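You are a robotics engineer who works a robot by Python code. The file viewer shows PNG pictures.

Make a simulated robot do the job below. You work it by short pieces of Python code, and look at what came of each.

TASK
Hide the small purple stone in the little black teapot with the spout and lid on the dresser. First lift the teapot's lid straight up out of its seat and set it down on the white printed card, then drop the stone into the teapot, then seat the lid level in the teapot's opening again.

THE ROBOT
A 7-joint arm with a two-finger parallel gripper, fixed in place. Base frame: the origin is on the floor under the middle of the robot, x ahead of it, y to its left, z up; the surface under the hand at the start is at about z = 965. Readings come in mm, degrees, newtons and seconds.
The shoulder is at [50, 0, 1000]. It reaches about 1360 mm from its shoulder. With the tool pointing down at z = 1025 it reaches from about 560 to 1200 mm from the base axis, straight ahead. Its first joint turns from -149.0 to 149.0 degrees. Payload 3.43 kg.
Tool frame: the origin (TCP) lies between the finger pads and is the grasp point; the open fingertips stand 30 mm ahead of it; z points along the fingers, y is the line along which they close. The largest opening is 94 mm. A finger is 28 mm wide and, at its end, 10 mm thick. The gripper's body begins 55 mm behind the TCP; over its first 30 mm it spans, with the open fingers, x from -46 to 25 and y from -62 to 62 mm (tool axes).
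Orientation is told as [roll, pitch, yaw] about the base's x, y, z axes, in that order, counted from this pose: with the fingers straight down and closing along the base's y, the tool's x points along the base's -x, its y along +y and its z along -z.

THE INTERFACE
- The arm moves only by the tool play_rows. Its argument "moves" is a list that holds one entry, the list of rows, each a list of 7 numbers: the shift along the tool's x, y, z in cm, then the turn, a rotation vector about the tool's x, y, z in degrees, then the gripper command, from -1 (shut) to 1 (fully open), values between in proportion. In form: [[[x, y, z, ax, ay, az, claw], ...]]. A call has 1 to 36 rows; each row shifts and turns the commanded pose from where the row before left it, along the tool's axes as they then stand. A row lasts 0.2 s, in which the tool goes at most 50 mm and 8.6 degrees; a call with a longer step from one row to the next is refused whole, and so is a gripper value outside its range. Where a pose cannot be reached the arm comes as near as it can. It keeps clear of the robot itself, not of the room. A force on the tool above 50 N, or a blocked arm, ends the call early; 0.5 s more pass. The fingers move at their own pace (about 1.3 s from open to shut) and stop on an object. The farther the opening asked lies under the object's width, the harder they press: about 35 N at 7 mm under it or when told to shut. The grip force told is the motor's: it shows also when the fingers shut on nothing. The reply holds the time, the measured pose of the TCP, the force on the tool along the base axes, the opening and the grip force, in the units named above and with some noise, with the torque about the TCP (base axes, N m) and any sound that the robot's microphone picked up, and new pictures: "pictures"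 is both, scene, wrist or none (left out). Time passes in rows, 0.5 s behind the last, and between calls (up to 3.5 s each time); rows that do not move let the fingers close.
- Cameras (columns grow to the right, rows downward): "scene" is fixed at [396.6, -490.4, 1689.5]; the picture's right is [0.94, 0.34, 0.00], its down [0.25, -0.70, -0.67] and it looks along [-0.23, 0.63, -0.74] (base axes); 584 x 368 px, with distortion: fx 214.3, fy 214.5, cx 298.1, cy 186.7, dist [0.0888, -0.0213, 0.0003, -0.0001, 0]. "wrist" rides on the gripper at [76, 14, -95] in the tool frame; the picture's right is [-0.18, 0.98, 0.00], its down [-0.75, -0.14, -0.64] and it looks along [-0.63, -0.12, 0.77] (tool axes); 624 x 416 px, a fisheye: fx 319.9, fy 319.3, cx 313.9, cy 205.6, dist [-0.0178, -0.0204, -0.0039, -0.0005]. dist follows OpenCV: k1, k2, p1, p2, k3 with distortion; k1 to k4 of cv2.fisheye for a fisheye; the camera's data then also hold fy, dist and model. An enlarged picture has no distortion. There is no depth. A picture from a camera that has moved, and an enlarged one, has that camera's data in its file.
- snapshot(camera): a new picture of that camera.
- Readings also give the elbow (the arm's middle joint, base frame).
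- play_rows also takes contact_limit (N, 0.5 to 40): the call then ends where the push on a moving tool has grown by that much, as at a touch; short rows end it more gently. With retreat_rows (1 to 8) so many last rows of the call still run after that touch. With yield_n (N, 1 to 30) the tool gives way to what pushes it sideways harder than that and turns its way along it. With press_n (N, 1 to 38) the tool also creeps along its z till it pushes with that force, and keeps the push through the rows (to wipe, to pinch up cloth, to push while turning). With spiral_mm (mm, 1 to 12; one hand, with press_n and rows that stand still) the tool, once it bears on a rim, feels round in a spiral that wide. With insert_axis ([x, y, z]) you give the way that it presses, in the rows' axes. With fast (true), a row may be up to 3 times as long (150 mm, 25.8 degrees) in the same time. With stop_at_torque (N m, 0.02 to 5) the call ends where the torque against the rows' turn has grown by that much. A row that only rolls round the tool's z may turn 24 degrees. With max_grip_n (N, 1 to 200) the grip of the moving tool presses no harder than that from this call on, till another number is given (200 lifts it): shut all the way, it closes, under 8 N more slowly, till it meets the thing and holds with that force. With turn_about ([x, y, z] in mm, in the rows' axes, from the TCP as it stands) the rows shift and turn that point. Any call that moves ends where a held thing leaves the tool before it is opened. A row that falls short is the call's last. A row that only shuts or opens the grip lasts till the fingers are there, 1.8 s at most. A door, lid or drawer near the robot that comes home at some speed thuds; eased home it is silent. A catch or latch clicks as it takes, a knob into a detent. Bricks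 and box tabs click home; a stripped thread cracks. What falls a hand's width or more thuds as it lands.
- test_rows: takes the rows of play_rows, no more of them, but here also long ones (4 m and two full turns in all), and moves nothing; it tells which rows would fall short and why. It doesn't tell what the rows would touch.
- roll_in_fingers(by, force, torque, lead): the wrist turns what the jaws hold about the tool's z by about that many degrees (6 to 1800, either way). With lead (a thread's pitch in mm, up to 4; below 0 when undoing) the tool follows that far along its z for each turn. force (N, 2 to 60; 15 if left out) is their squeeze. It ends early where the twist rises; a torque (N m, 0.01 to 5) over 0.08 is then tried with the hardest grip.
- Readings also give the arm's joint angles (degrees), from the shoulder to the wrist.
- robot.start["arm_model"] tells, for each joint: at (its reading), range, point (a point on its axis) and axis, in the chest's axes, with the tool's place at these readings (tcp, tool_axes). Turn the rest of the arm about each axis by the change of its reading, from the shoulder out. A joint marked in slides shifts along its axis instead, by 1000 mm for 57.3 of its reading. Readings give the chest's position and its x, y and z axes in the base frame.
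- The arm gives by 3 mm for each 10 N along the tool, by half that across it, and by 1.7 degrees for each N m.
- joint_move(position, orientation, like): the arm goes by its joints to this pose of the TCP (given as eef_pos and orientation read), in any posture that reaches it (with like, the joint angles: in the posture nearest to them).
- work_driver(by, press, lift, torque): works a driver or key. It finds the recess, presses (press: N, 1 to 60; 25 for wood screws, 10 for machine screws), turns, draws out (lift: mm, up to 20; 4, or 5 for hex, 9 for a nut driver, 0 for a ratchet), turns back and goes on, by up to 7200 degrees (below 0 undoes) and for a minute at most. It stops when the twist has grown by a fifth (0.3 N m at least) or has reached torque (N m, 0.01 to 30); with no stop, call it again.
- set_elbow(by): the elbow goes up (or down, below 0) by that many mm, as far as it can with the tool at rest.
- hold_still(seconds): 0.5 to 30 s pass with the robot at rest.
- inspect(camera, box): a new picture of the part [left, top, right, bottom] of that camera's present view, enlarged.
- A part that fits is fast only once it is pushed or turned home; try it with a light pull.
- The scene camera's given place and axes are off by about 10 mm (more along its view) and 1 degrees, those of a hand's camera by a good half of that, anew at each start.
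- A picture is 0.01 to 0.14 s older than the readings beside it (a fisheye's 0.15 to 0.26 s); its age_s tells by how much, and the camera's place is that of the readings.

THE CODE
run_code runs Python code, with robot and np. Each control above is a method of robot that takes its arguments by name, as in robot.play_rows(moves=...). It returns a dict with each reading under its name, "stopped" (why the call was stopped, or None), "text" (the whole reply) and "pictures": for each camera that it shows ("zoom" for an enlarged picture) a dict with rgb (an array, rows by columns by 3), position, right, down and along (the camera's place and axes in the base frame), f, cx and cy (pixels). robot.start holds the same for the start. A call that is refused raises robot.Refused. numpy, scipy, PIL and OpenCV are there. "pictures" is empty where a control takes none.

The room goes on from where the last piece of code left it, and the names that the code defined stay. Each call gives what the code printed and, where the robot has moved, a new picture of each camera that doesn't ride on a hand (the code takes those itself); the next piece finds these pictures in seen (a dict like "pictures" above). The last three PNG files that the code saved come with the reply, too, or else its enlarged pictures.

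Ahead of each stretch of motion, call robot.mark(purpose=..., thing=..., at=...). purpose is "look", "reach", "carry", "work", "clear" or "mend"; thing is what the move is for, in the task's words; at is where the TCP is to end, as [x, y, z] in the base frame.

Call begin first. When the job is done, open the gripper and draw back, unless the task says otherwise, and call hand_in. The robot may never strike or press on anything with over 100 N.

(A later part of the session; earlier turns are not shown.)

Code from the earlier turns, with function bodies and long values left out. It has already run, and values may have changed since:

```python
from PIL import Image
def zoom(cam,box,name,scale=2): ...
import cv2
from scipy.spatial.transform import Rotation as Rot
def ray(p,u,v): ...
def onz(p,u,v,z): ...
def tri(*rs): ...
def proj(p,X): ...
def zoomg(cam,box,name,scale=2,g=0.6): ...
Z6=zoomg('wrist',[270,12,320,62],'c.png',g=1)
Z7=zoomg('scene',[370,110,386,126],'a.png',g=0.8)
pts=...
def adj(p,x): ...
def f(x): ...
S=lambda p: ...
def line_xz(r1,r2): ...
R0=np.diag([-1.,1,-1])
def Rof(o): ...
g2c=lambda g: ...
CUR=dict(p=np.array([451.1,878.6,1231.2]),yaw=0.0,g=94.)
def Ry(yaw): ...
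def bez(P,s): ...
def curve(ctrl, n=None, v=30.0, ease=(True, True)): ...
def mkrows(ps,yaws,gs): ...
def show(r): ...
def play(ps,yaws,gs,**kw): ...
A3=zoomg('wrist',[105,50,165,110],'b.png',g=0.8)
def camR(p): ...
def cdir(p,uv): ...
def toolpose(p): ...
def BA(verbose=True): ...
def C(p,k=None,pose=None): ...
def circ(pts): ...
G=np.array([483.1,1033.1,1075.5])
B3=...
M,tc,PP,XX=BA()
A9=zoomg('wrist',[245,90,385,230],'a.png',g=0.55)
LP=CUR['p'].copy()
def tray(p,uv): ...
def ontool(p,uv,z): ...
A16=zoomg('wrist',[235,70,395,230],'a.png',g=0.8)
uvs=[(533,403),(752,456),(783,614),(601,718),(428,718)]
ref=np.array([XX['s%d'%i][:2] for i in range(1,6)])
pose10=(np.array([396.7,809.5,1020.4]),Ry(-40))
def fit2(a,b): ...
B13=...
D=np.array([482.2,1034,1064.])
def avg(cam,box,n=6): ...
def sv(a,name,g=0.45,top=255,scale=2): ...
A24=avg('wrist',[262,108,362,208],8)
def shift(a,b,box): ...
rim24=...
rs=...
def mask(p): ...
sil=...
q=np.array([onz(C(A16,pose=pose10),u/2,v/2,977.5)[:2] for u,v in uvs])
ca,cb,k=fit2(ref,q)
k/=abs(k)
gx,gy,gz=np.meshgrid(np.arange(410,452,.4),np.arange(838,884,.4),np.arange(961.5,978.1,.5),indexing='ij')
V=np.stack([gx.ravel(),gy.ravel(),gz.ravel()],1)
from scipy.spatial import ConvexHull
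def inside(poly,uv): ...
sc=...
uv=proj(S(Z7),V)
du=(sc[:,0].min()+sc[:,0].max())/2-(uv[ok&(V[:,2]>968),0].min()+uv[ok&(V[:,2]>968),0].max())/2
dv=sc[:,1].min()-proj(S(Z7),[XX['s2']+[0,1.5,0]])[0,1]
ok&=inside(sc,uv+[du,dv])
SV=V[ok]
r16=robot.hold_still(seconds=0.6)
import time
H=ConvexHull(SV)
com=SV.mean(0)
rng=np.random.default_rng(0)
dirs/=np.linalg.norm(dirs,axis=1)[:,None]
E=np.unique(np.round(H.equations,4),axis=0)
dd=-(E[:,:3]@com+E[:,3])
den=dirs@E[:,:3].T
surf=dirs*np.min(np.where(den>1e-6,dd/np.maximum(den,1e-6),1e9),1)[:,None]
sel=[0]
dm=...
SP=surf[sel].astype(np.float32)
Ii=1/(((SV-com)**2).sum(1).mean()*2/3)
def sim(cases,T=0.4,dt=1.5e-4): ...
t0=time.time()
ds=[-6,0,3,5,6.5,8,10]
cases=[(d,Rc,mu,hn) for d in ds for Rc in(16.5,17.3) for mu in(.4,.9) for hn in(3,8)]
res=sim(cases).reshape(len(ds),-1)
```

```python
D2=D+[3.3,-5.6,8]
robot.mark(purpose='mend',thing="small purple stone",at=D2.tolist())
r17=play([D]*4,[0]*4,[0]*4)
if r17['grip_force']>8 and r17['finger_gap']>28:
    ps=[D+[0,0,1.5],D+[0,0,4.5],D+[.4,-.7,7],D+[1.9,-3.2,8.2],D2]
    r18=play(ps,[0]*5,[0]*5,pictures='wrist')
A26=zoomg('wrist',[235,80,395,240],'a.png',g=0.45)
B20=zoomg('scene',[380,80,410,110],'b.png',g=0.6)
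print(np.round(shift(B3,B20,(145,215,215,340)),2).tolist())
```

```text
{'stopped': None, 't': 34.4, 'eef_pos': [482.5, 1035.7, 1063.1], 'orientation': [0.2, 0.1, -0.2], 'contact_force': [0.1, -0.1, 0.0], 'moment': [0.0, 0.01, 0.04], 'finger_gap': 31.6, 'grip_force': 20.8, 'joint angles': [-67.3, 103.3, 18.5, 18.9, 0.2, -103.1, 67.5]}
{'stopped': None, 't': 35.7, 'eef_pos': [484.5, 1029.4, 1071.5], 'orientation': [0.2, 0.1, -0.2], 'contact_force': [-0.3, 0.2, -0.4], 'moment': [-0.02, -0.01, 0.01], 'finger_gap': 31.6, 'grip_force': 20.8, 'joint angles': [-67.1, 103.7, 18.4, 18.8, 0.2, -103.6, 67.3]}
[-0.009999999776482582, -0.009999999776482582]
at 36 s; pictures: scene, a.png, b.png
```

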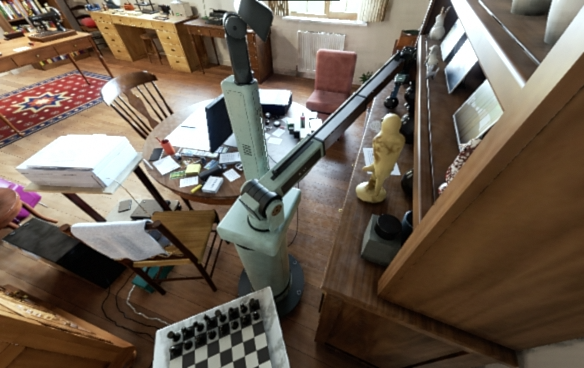

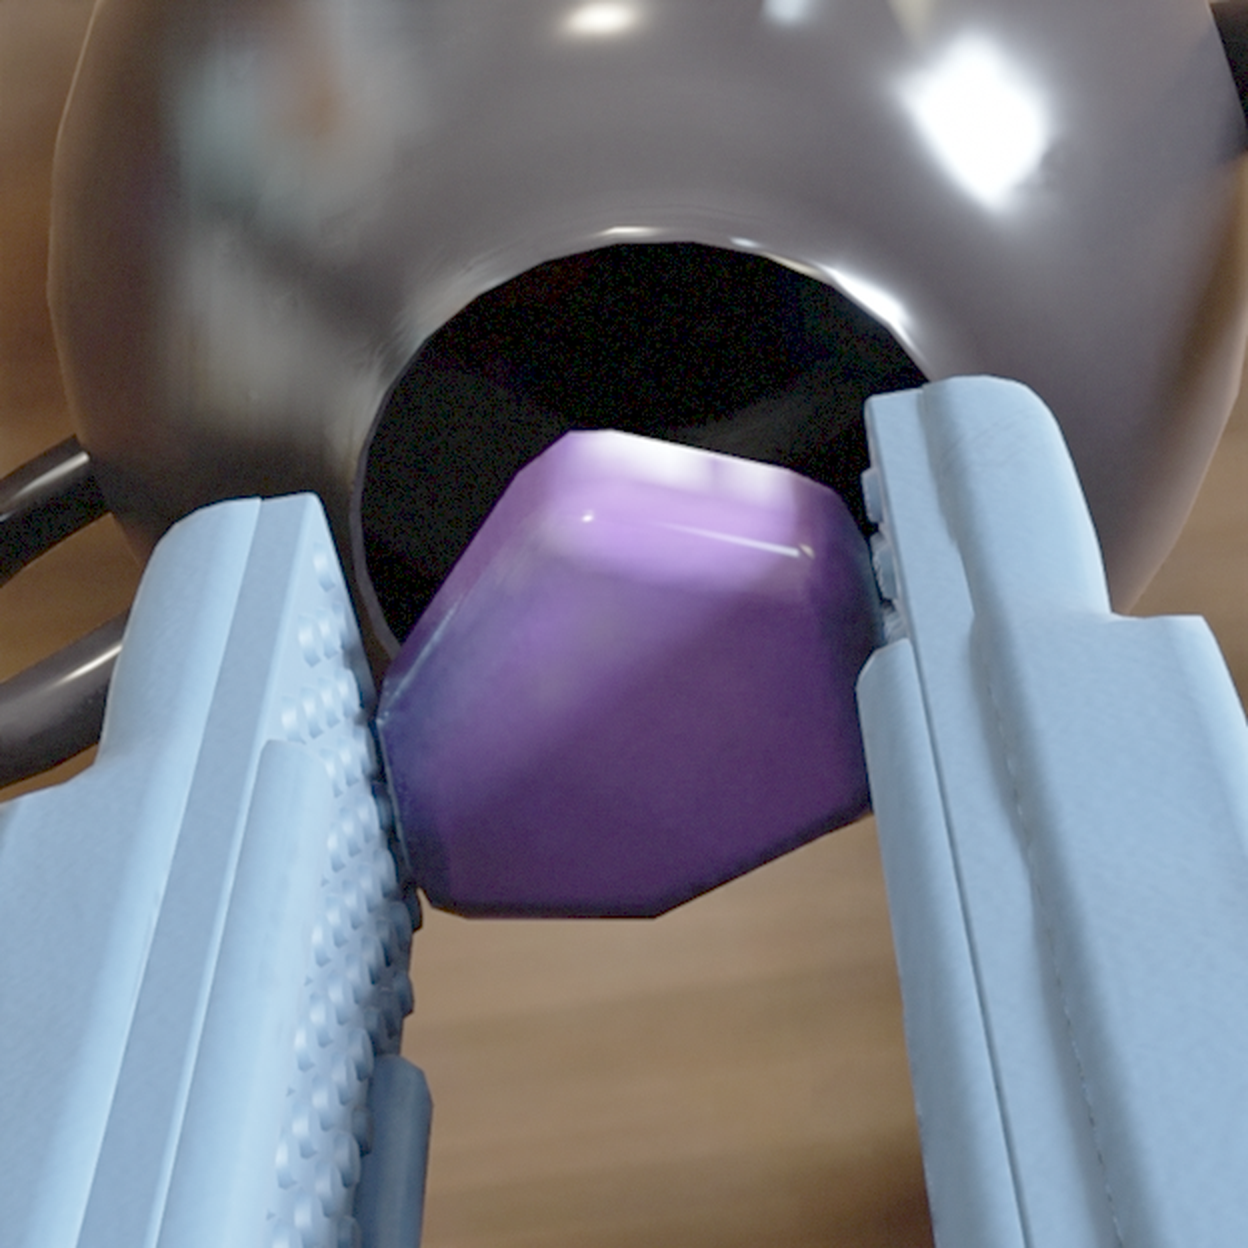

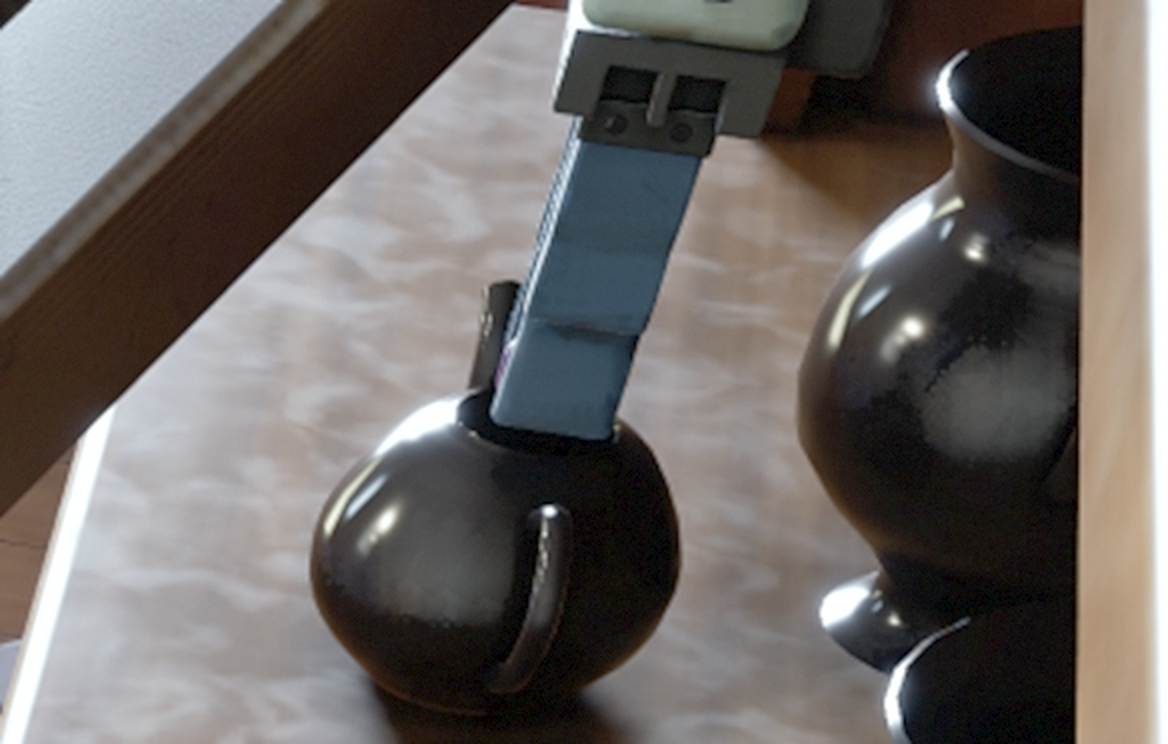

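```python
r19=play([D2,D2],[0,0],[48,48],pictures='wrist');print(r19['text'])
A27=zoomg('wrist',[225,50,405,230],'a.png',g=0.45)
B21=zoomg('scene',[380,80,410,110],'b.png',g=0.6)
print(np.round(shift(B3,B21,(145,215,215,340)),2).tolist())
```

```text
{'stopped': None, 't': 36.7, 'eef_pos': [484.7, 1029.2, 1071.7], 'orientation': [-0.2, -0.2, -0.2], 'contact_force': [0.5, -0.2, 0.3], 'moment': [0.02, -0.01, 0.0], 'finger_gap': 47.4, 'grip_force': 0.0, 'joint angles': [-67.1, 103.7, 18.5, 18.9, -0.2, -103.9, 67.3]}
t: 36.7
eef_pos: [484.7, 1029.2, 1071.7]
orientation: [-0.2, -0.2, -0.2]
contact_force: [0.5, -0.2, 0.3]
mean force: [-0.11, 0.22, -0.2]
moment: [0.02, -0.01, 0.0]
finger_gap: 47.4
grip_force: 0.0
joint angles: [-67.1, 103.7, 18.5, 18.9, -0.2, -103.9, 67.3]
elbow: [446.9, 942.8, 1250.1]
joints allow a turn about the tool's z of: [100.0, -240.0]
chest position: [-0.3, 0.0, 999.9]
chest axes: [[1.0, 0.0, 0.0], [0.0, 1.0, 0.0], [0.0, 0.0, 1.0]]
[-0.0, 0.029999999329447746]
at 37 s; pictures: scene, a.png, b.png
```

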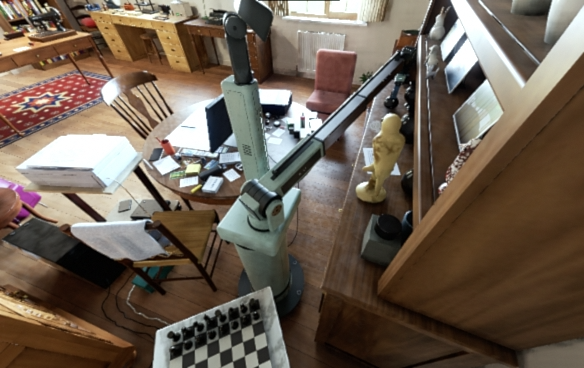

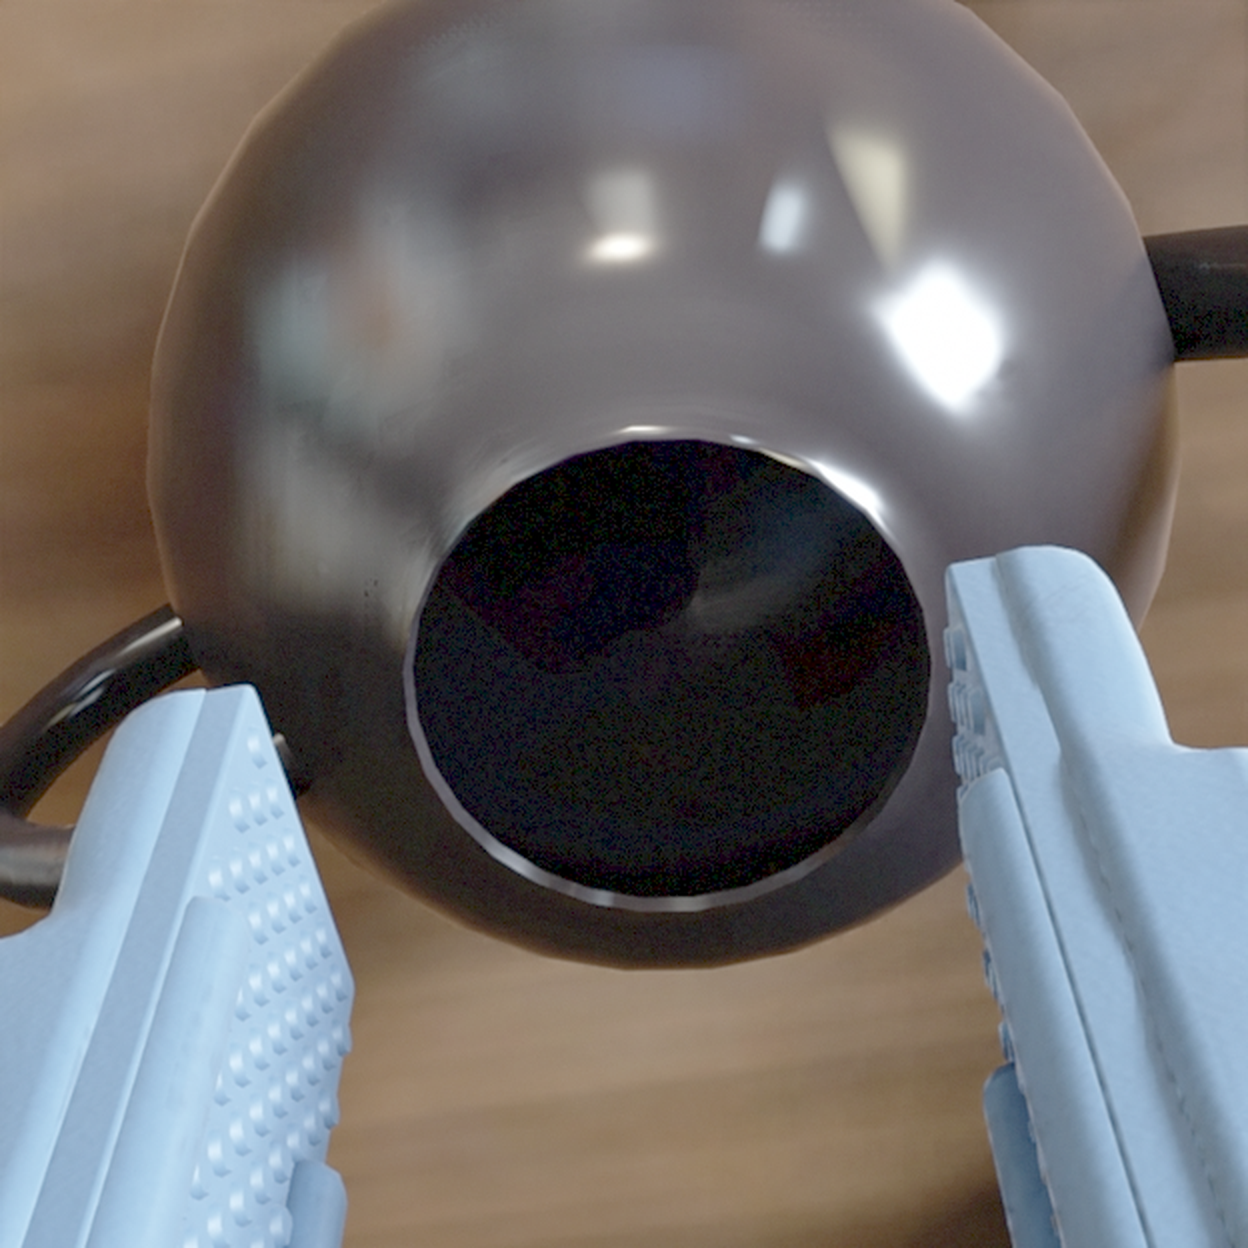

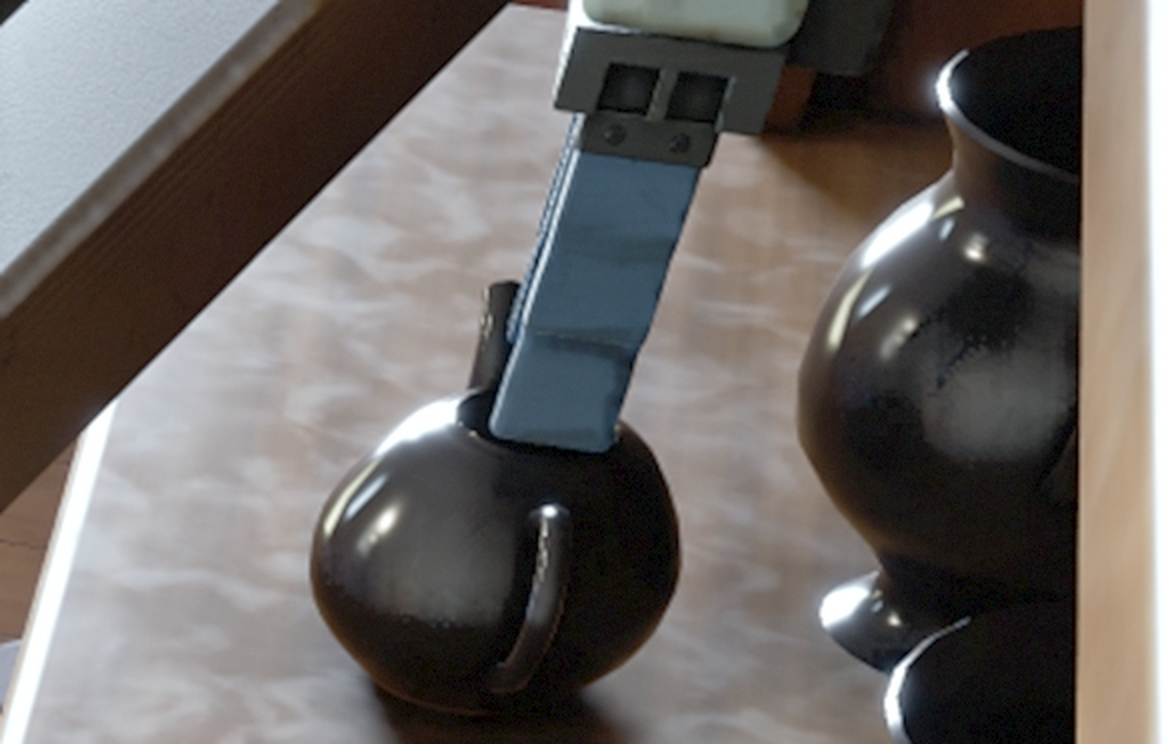

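```python
A28=avg('wrist',[275,100,375,200],6); sv(cv2.GaussianBlur(A28['rgbf'],(0,0),1.5),'a.png',g=0.8,top=22)
w=robot.snapshot(camera='wrist')['pictures']['wrist']
Image.fromarray(w['rgb']).resize((1248,832),Image.LANCZOS).save('b.png')
A29=zoomg('wrist',[0,140,50,230],'c.png',g=0.8)
print(2*proj(C(A29),[464.5,488,996]))
```

```text
[[-1171.6   933.7]]
at 37 s; pictures: a.png, b.png, c.png
```

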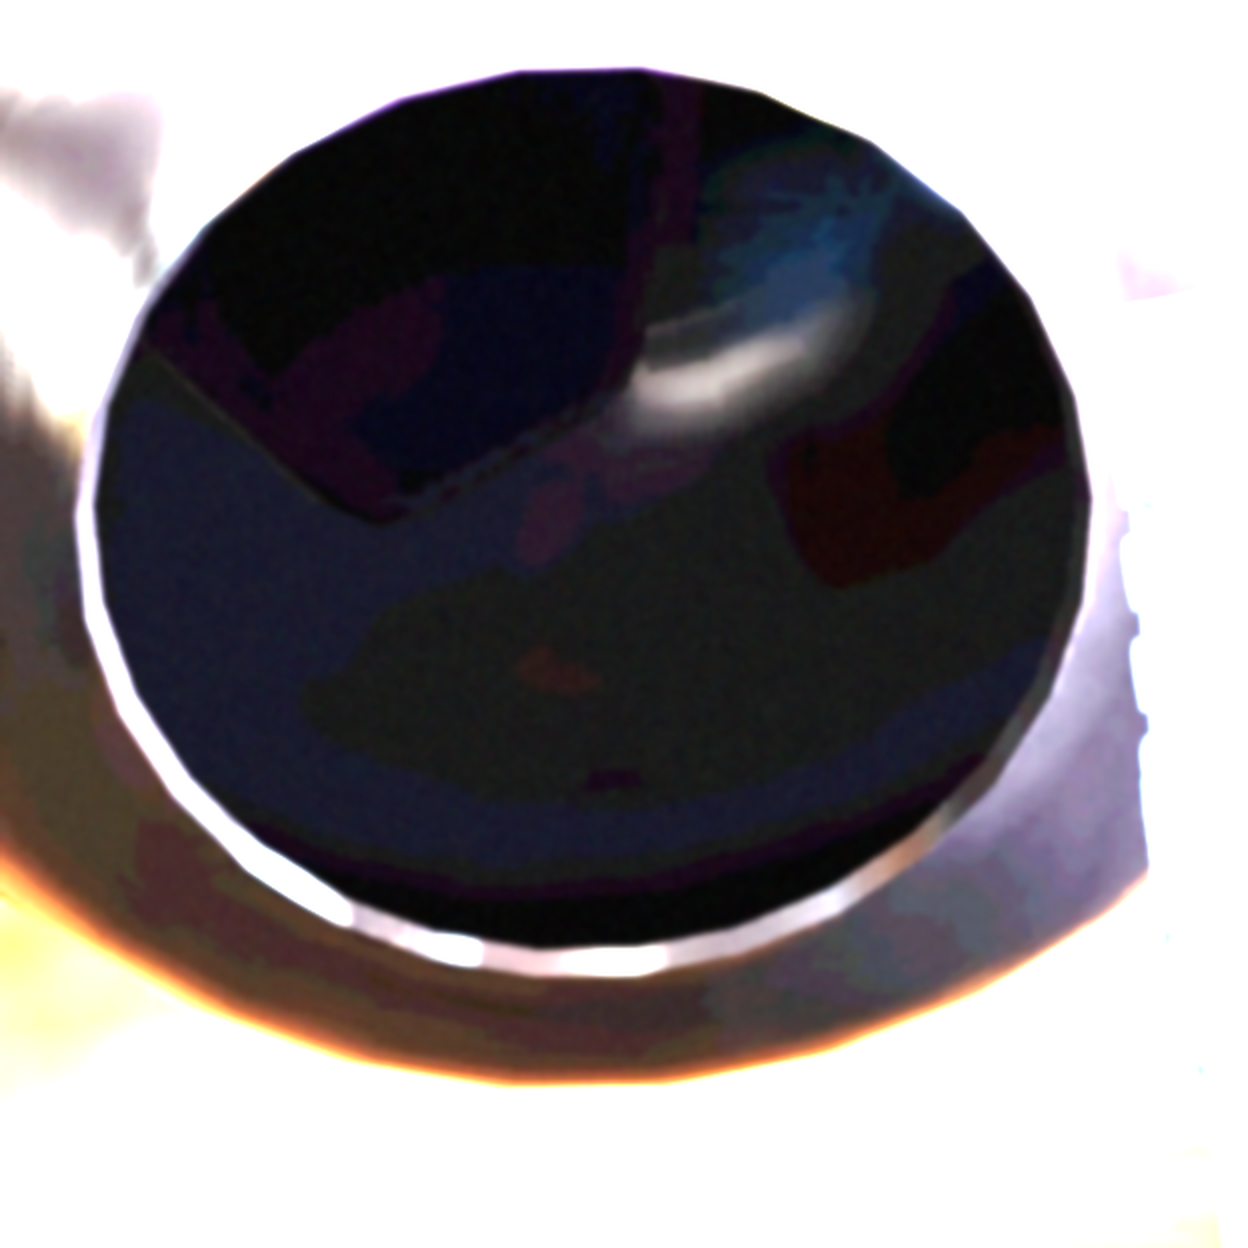

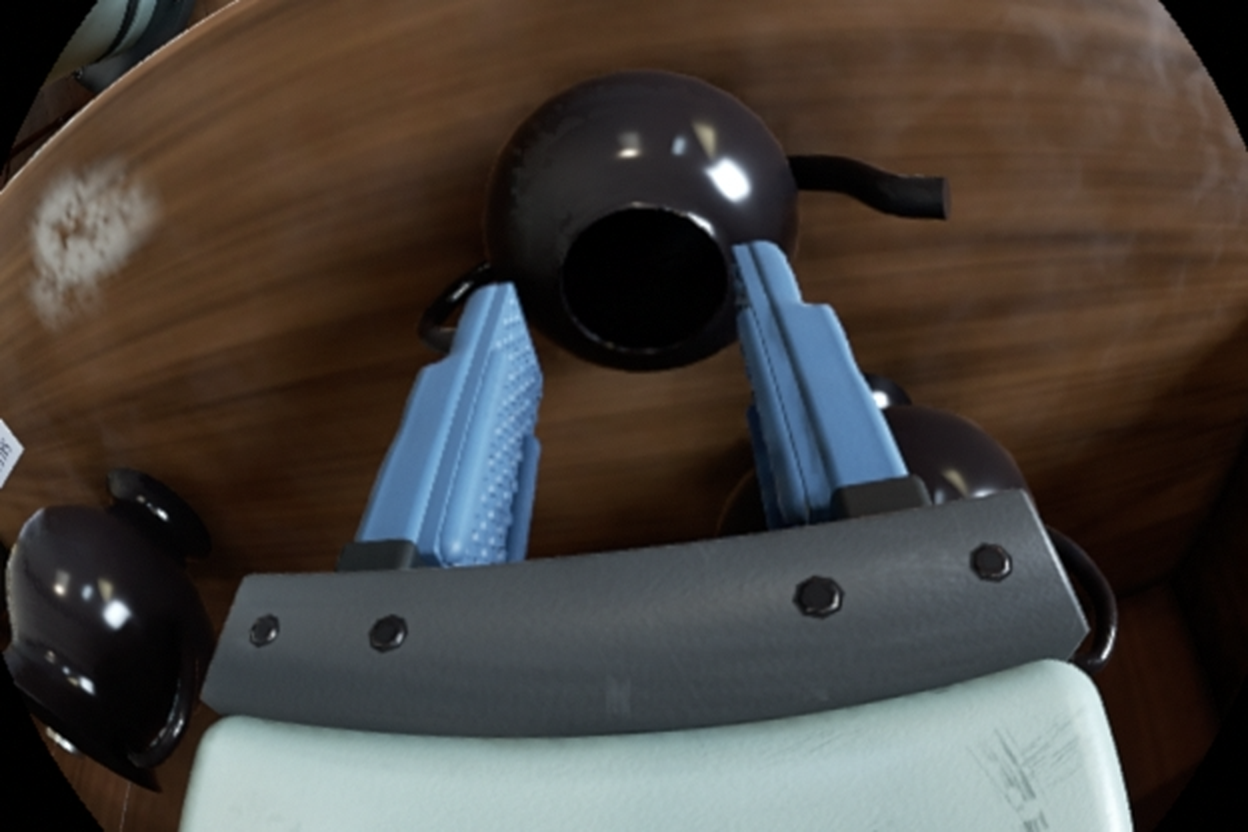

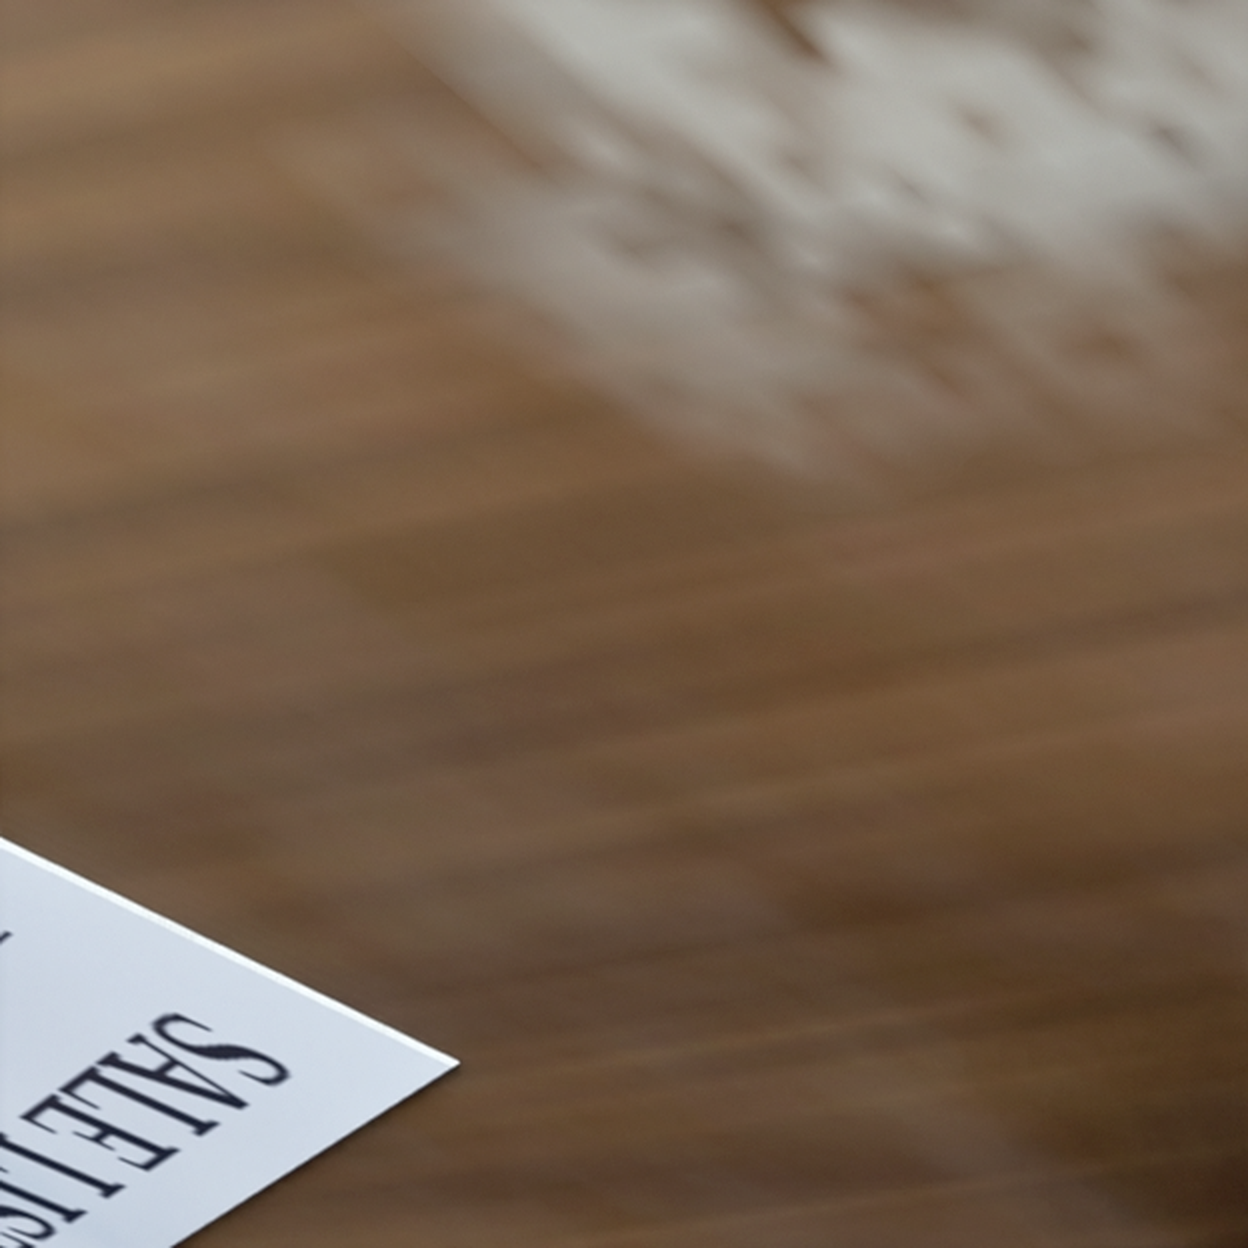

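```python
robot.mark(purpose='reach',thing="teapot's lid",at=LP.tolist())
p0=CUR['p'].copy();T=LP+[0,0,32]
ps,s=curve([[p0,p0+[0,0,70],[445,760,1125],[462,487,1115],T]],n=20)
print(ps[[0,1,2,3,4,-5,-4,-3,-2,-1]])
gs=48+(36-48)*np.clip(s*2-.5,0,1)
tt=robot.test_rows(moves=[mkrows(ps,0*s,gs)])['text'];print(tt)
if tt.startswith('every row'):
    r20=play(ps,0*s,gs,pictures='wrist')
    Image.fromarray(r20['pictures']['wrist']['rgb']).resize((1248,832),Image.LANCZOS).save('a.png')
    A30=zoomg('wrist',[245,60,385,200],'b.png',g=0.55)
    print(toolpose(A30)[0],2*proj(C(A30),[464.5,488.2,996.2]))
```

```text
[[ 485.4 1028.1 1076. ]
 [ 484.5 1021.7 1088.3]
 [ 481.9 1000.9 1101.5]
 [ 478.3  969.5 1110.5]
 [ 474.8  934.3 1115.8]
 [ 461.3  543.7 1088.5]
 [ 462.5  513.2 1076.3]
 [ 464.   493.4 1061.5]
 [ 464.8  487.3 1049. ]
 [ 465.   487.  1045. ]]
every row is in reach
{'stopped': None, 't': 41.1, 'eef_pos': [466.6, 489.1, 1046.2], 'orientation': [-0.2, 0.1, -0.1], 'contact_force': [0.0, 0.1, -0.1], 'moment': [-0.02, 0.0, 0.04], 'finger_gap': 35.8, 'grip_force': 0.1, 'joint angles': [-49.7, 111.0, 5.2, 5.6, 0.0, -111.2, 49.8]}
[ 465.6  490.7 1046.4] [[586.1 728.7]]
at 41 s; pictures: scene, a.png, b.png
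```

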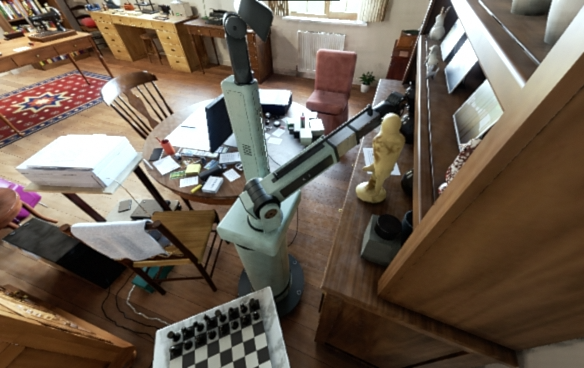

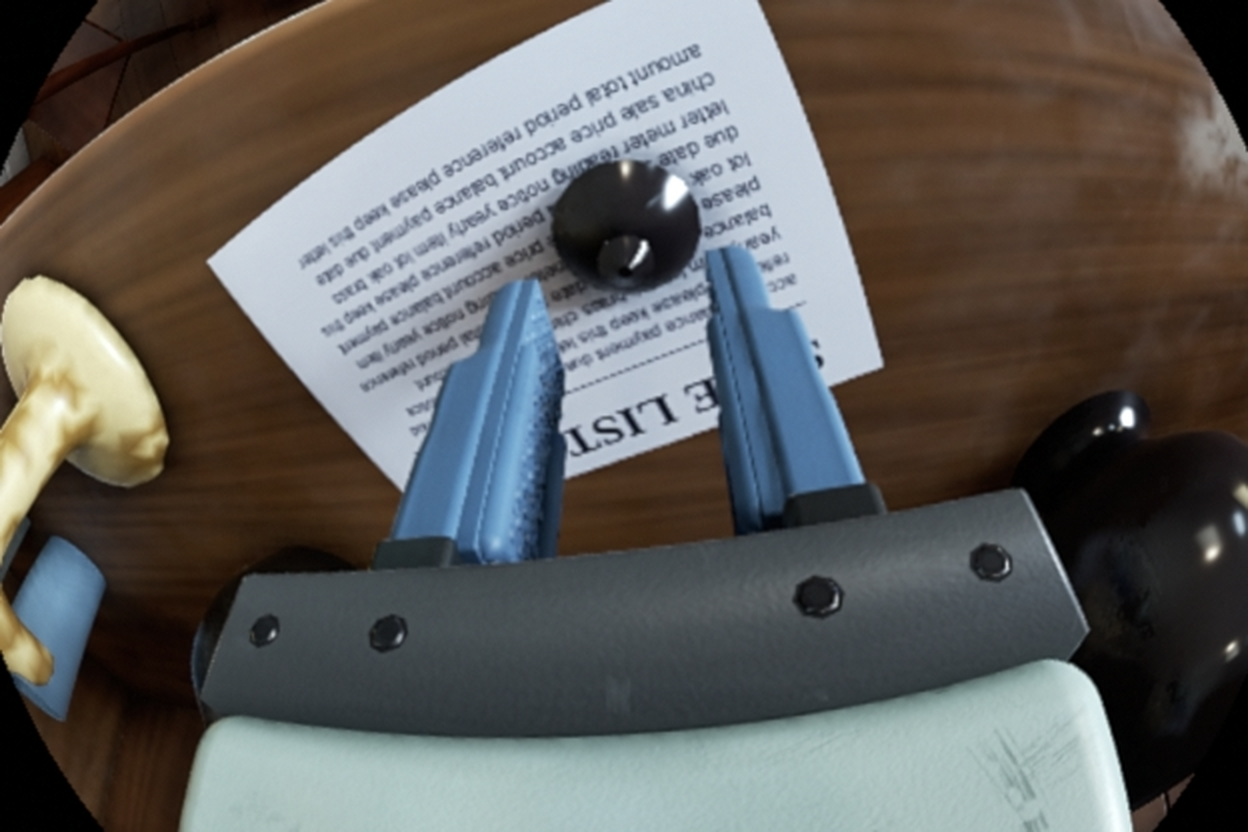

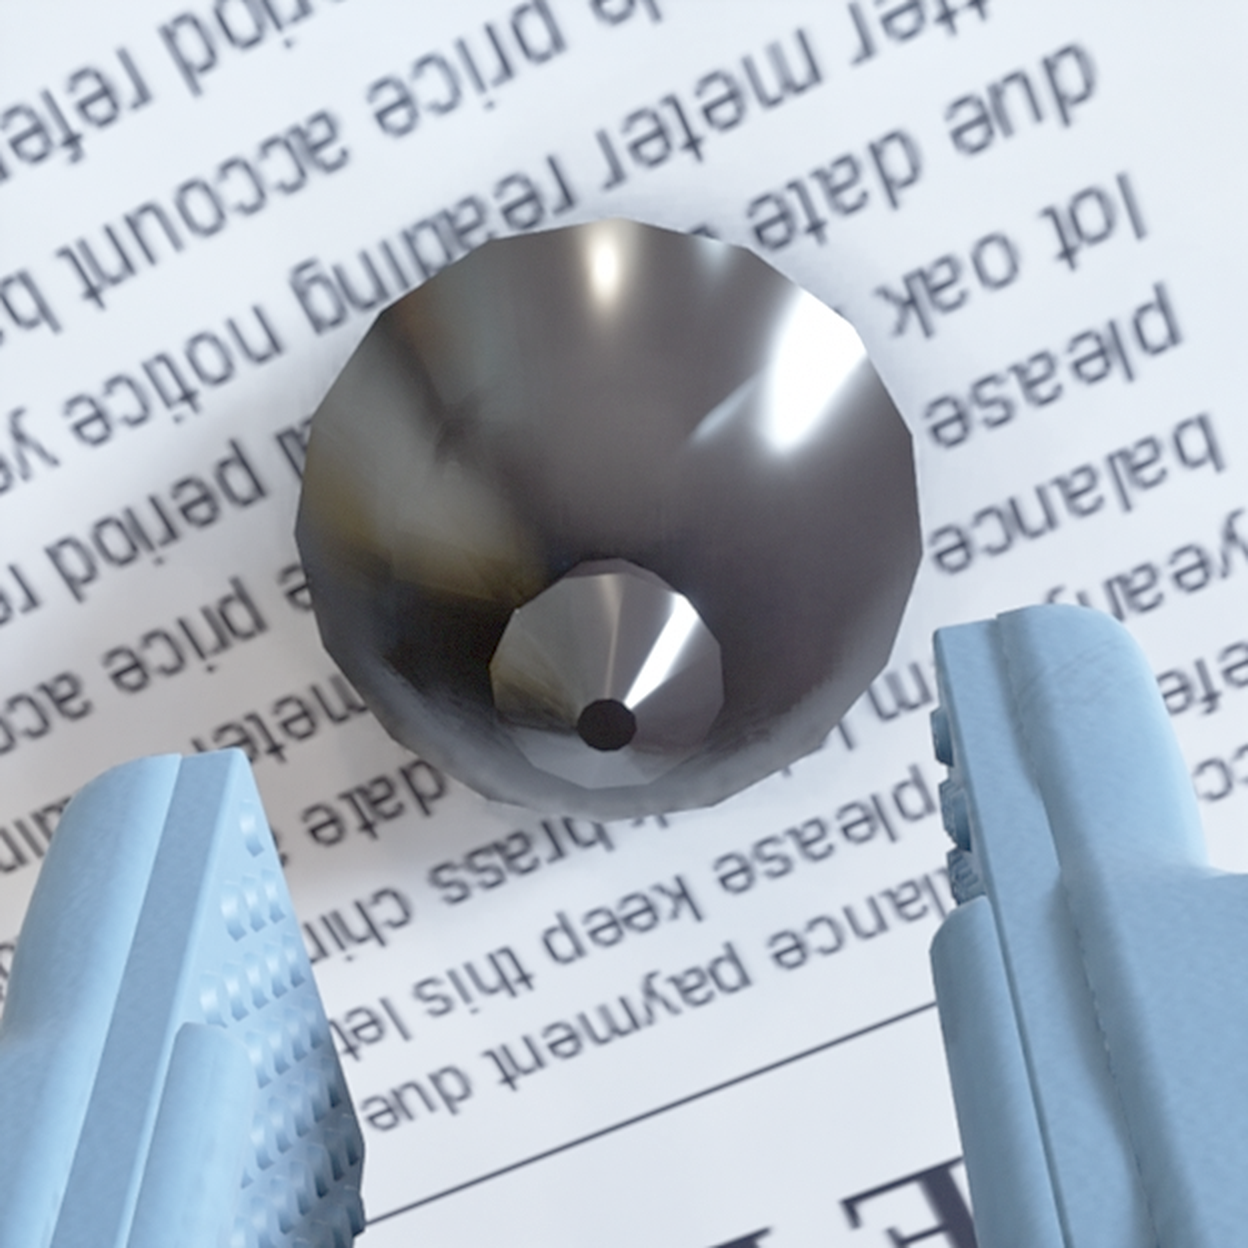

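```python
kref=ontool(A9,(628,780),16.8); kn_=ontool(A30,(607,724),16.8+33.1); print(kref,kn_)
LG=CUR['p']+R0@(kn_-kref); LG[2]=1012.4; print(LG)
ps,s=curve([[CUR['p'],LG+[0,0,18],LG]],n=6)
r21=play(ps,0*s,36-4*s,contact_limit=4,pictures='wrist')
A31=zoomg('wrist',[245,90,385,230],'a.png',g=0.55);print(toolpose(A31)[0])
```

```text
[-0.4 -0.2 16.8] [ 1.3 -1.  49.9]
[ 463.4  486.1 1012.4]
{'stopped': None, 't': 43.1, 'eef_pos': [462.9, 488.7, 1013.8], 'orientation': [0.0, -0.3, -0.2], 'contact_force': [-0.8, -0.7, 0.7], 'moment': [0.03, 0.0, 0.0], 'finger_gap': 32.3, 'grip_force': 0.0, 'joint angles': [-49.9, 108.6, 4.8, 5.1, -0.3, -108.5, 49.9]}
[ 463.   486.8 1014.1]
at 43 s; pictures: scene, a.png
```

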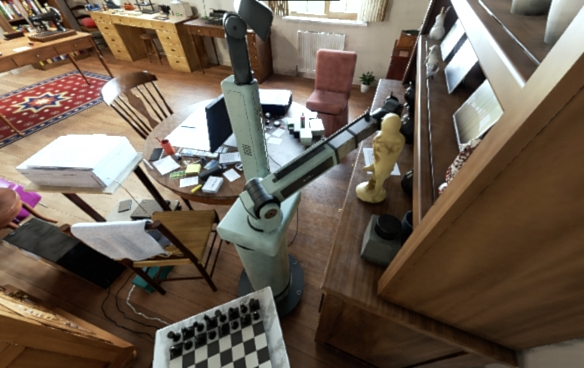

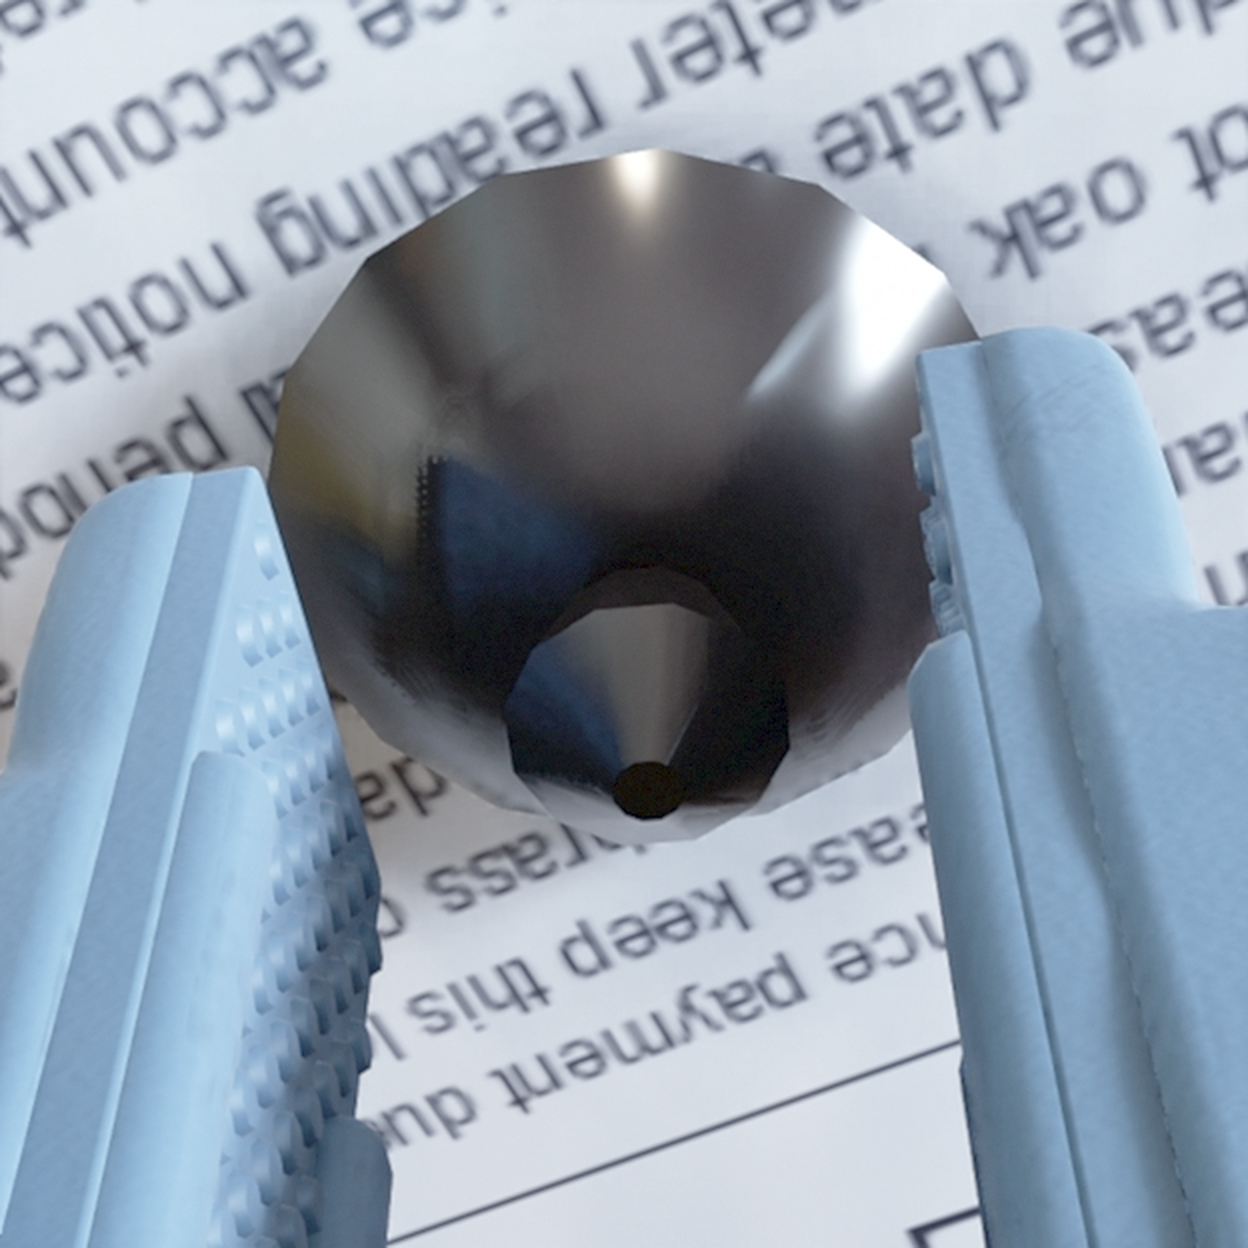

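```python
LG2=LG+[0.6,0.8,0]
r22=play([LG2]*4,[0]*4,[0]*4)
if r22['grip_force']<10: r22=play([LG2],[0],[0])
A32=zoomg('wrist',[245,90,385,230],'c.png',g=0.55)
if r22['grip_force']>10 and 12<r22['finger_gap']<16:
    robot.mark(purpose='carry',thing="teapot's lid",at=G.tolist())
    p0=CUR['p'].copy();T=np.array([483,1032.3,1098.]);U=p0+[0,0,10]
    ps,s=curve([[p0,U],[U,U+[0,0,75],[440,760,1130],[476,1033,1175],T]],n=21)
    print(ps)
    tt=robot.test_rows(moves=[mkrows(ps,0*s,0*s)])['text'];print(tt)
    if tt.startswith('every row'):
        r23=play(list(ps)+[T],[0]*22,[0]*22,pictures='wrist')
        A33=zoomg('wrist',[225,50,405,230],'a.png',g=0.5)
        B22=zoomg('scene',[380,80,410,110],'b.png',g=0.6)
        print(toolpose(A33)[0],np.round(shift(B3,B22,(145,215,215,340)),2).tolist())
```

```text
{'stopped': None, 't': 44.4, 'eef_pos': [462.0, 488.1, 1012.8], 'orientation': [0.0, -0.3, -0.2], 'contact_force': [-0.8, 0.9, -0.9], 'moment': [0.01, 0.0, -0.02], 'finger_gap': 14.4, 'grip_force': 13.8, 'joint angles': [-49.9, 108.5, 4.8, 5.1, -0.3, -108.4, 49.9]}
[[ 464.   486.9 1016.3]
 [ 463.9  488.  1030. ]
 [ 462.9  501.8 1049.7]
 [ 461.3  528.9 1066.9]
 [ 459.9  561.2 1080.4]
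 [ 458.9  594.6 1091. ]
 [ 458.3  628.5 1099.9]
 [ 458.   662.7 1107.6]
 [ 458.1  697.1 1114.3]
 [ 458.5  731.7 1120.1]
 [ 459.3  766.3 1125.3]
 [ 460.5  801.1 1129.6]
 [ 462.1  836.  1133.2]
 [ 464.   870.9 1135.9]
 [ 466.4  905.8 1137.4]
 [ 469.4  940.7 1137.2]
 [ 473.   975.5 1134.4]
 [ 477.  1006.5 1127.1]
 [ 480.7 1026.6 1114.2]
 [ 482.6 1032.1 1101.9]
 [ 483.  1032.3 1098. ]]
every row is in reach
{'stopped': None, 't': 48.9, 'eef_pos': [482.2, 1031.8, 1100.1], 'orientation': [0.2, -0.1, -0.1], 'contact_force': [0.4, -0.6, -0.2], 'moment': [0.0, -0.01, -0.01], 'finger_gap': 13.9, 'grip_force': 19.6, 'joint angles': [-67.3, 105.0, 18.7, 19.0, 0.0, -104.8, 67.4]}
[ 483.6 1032.9 1099.3] [-0.009999999776482582, 0.029999999329447746]
at 49 s; pictures: scene, c.png, a.png, b.png
```

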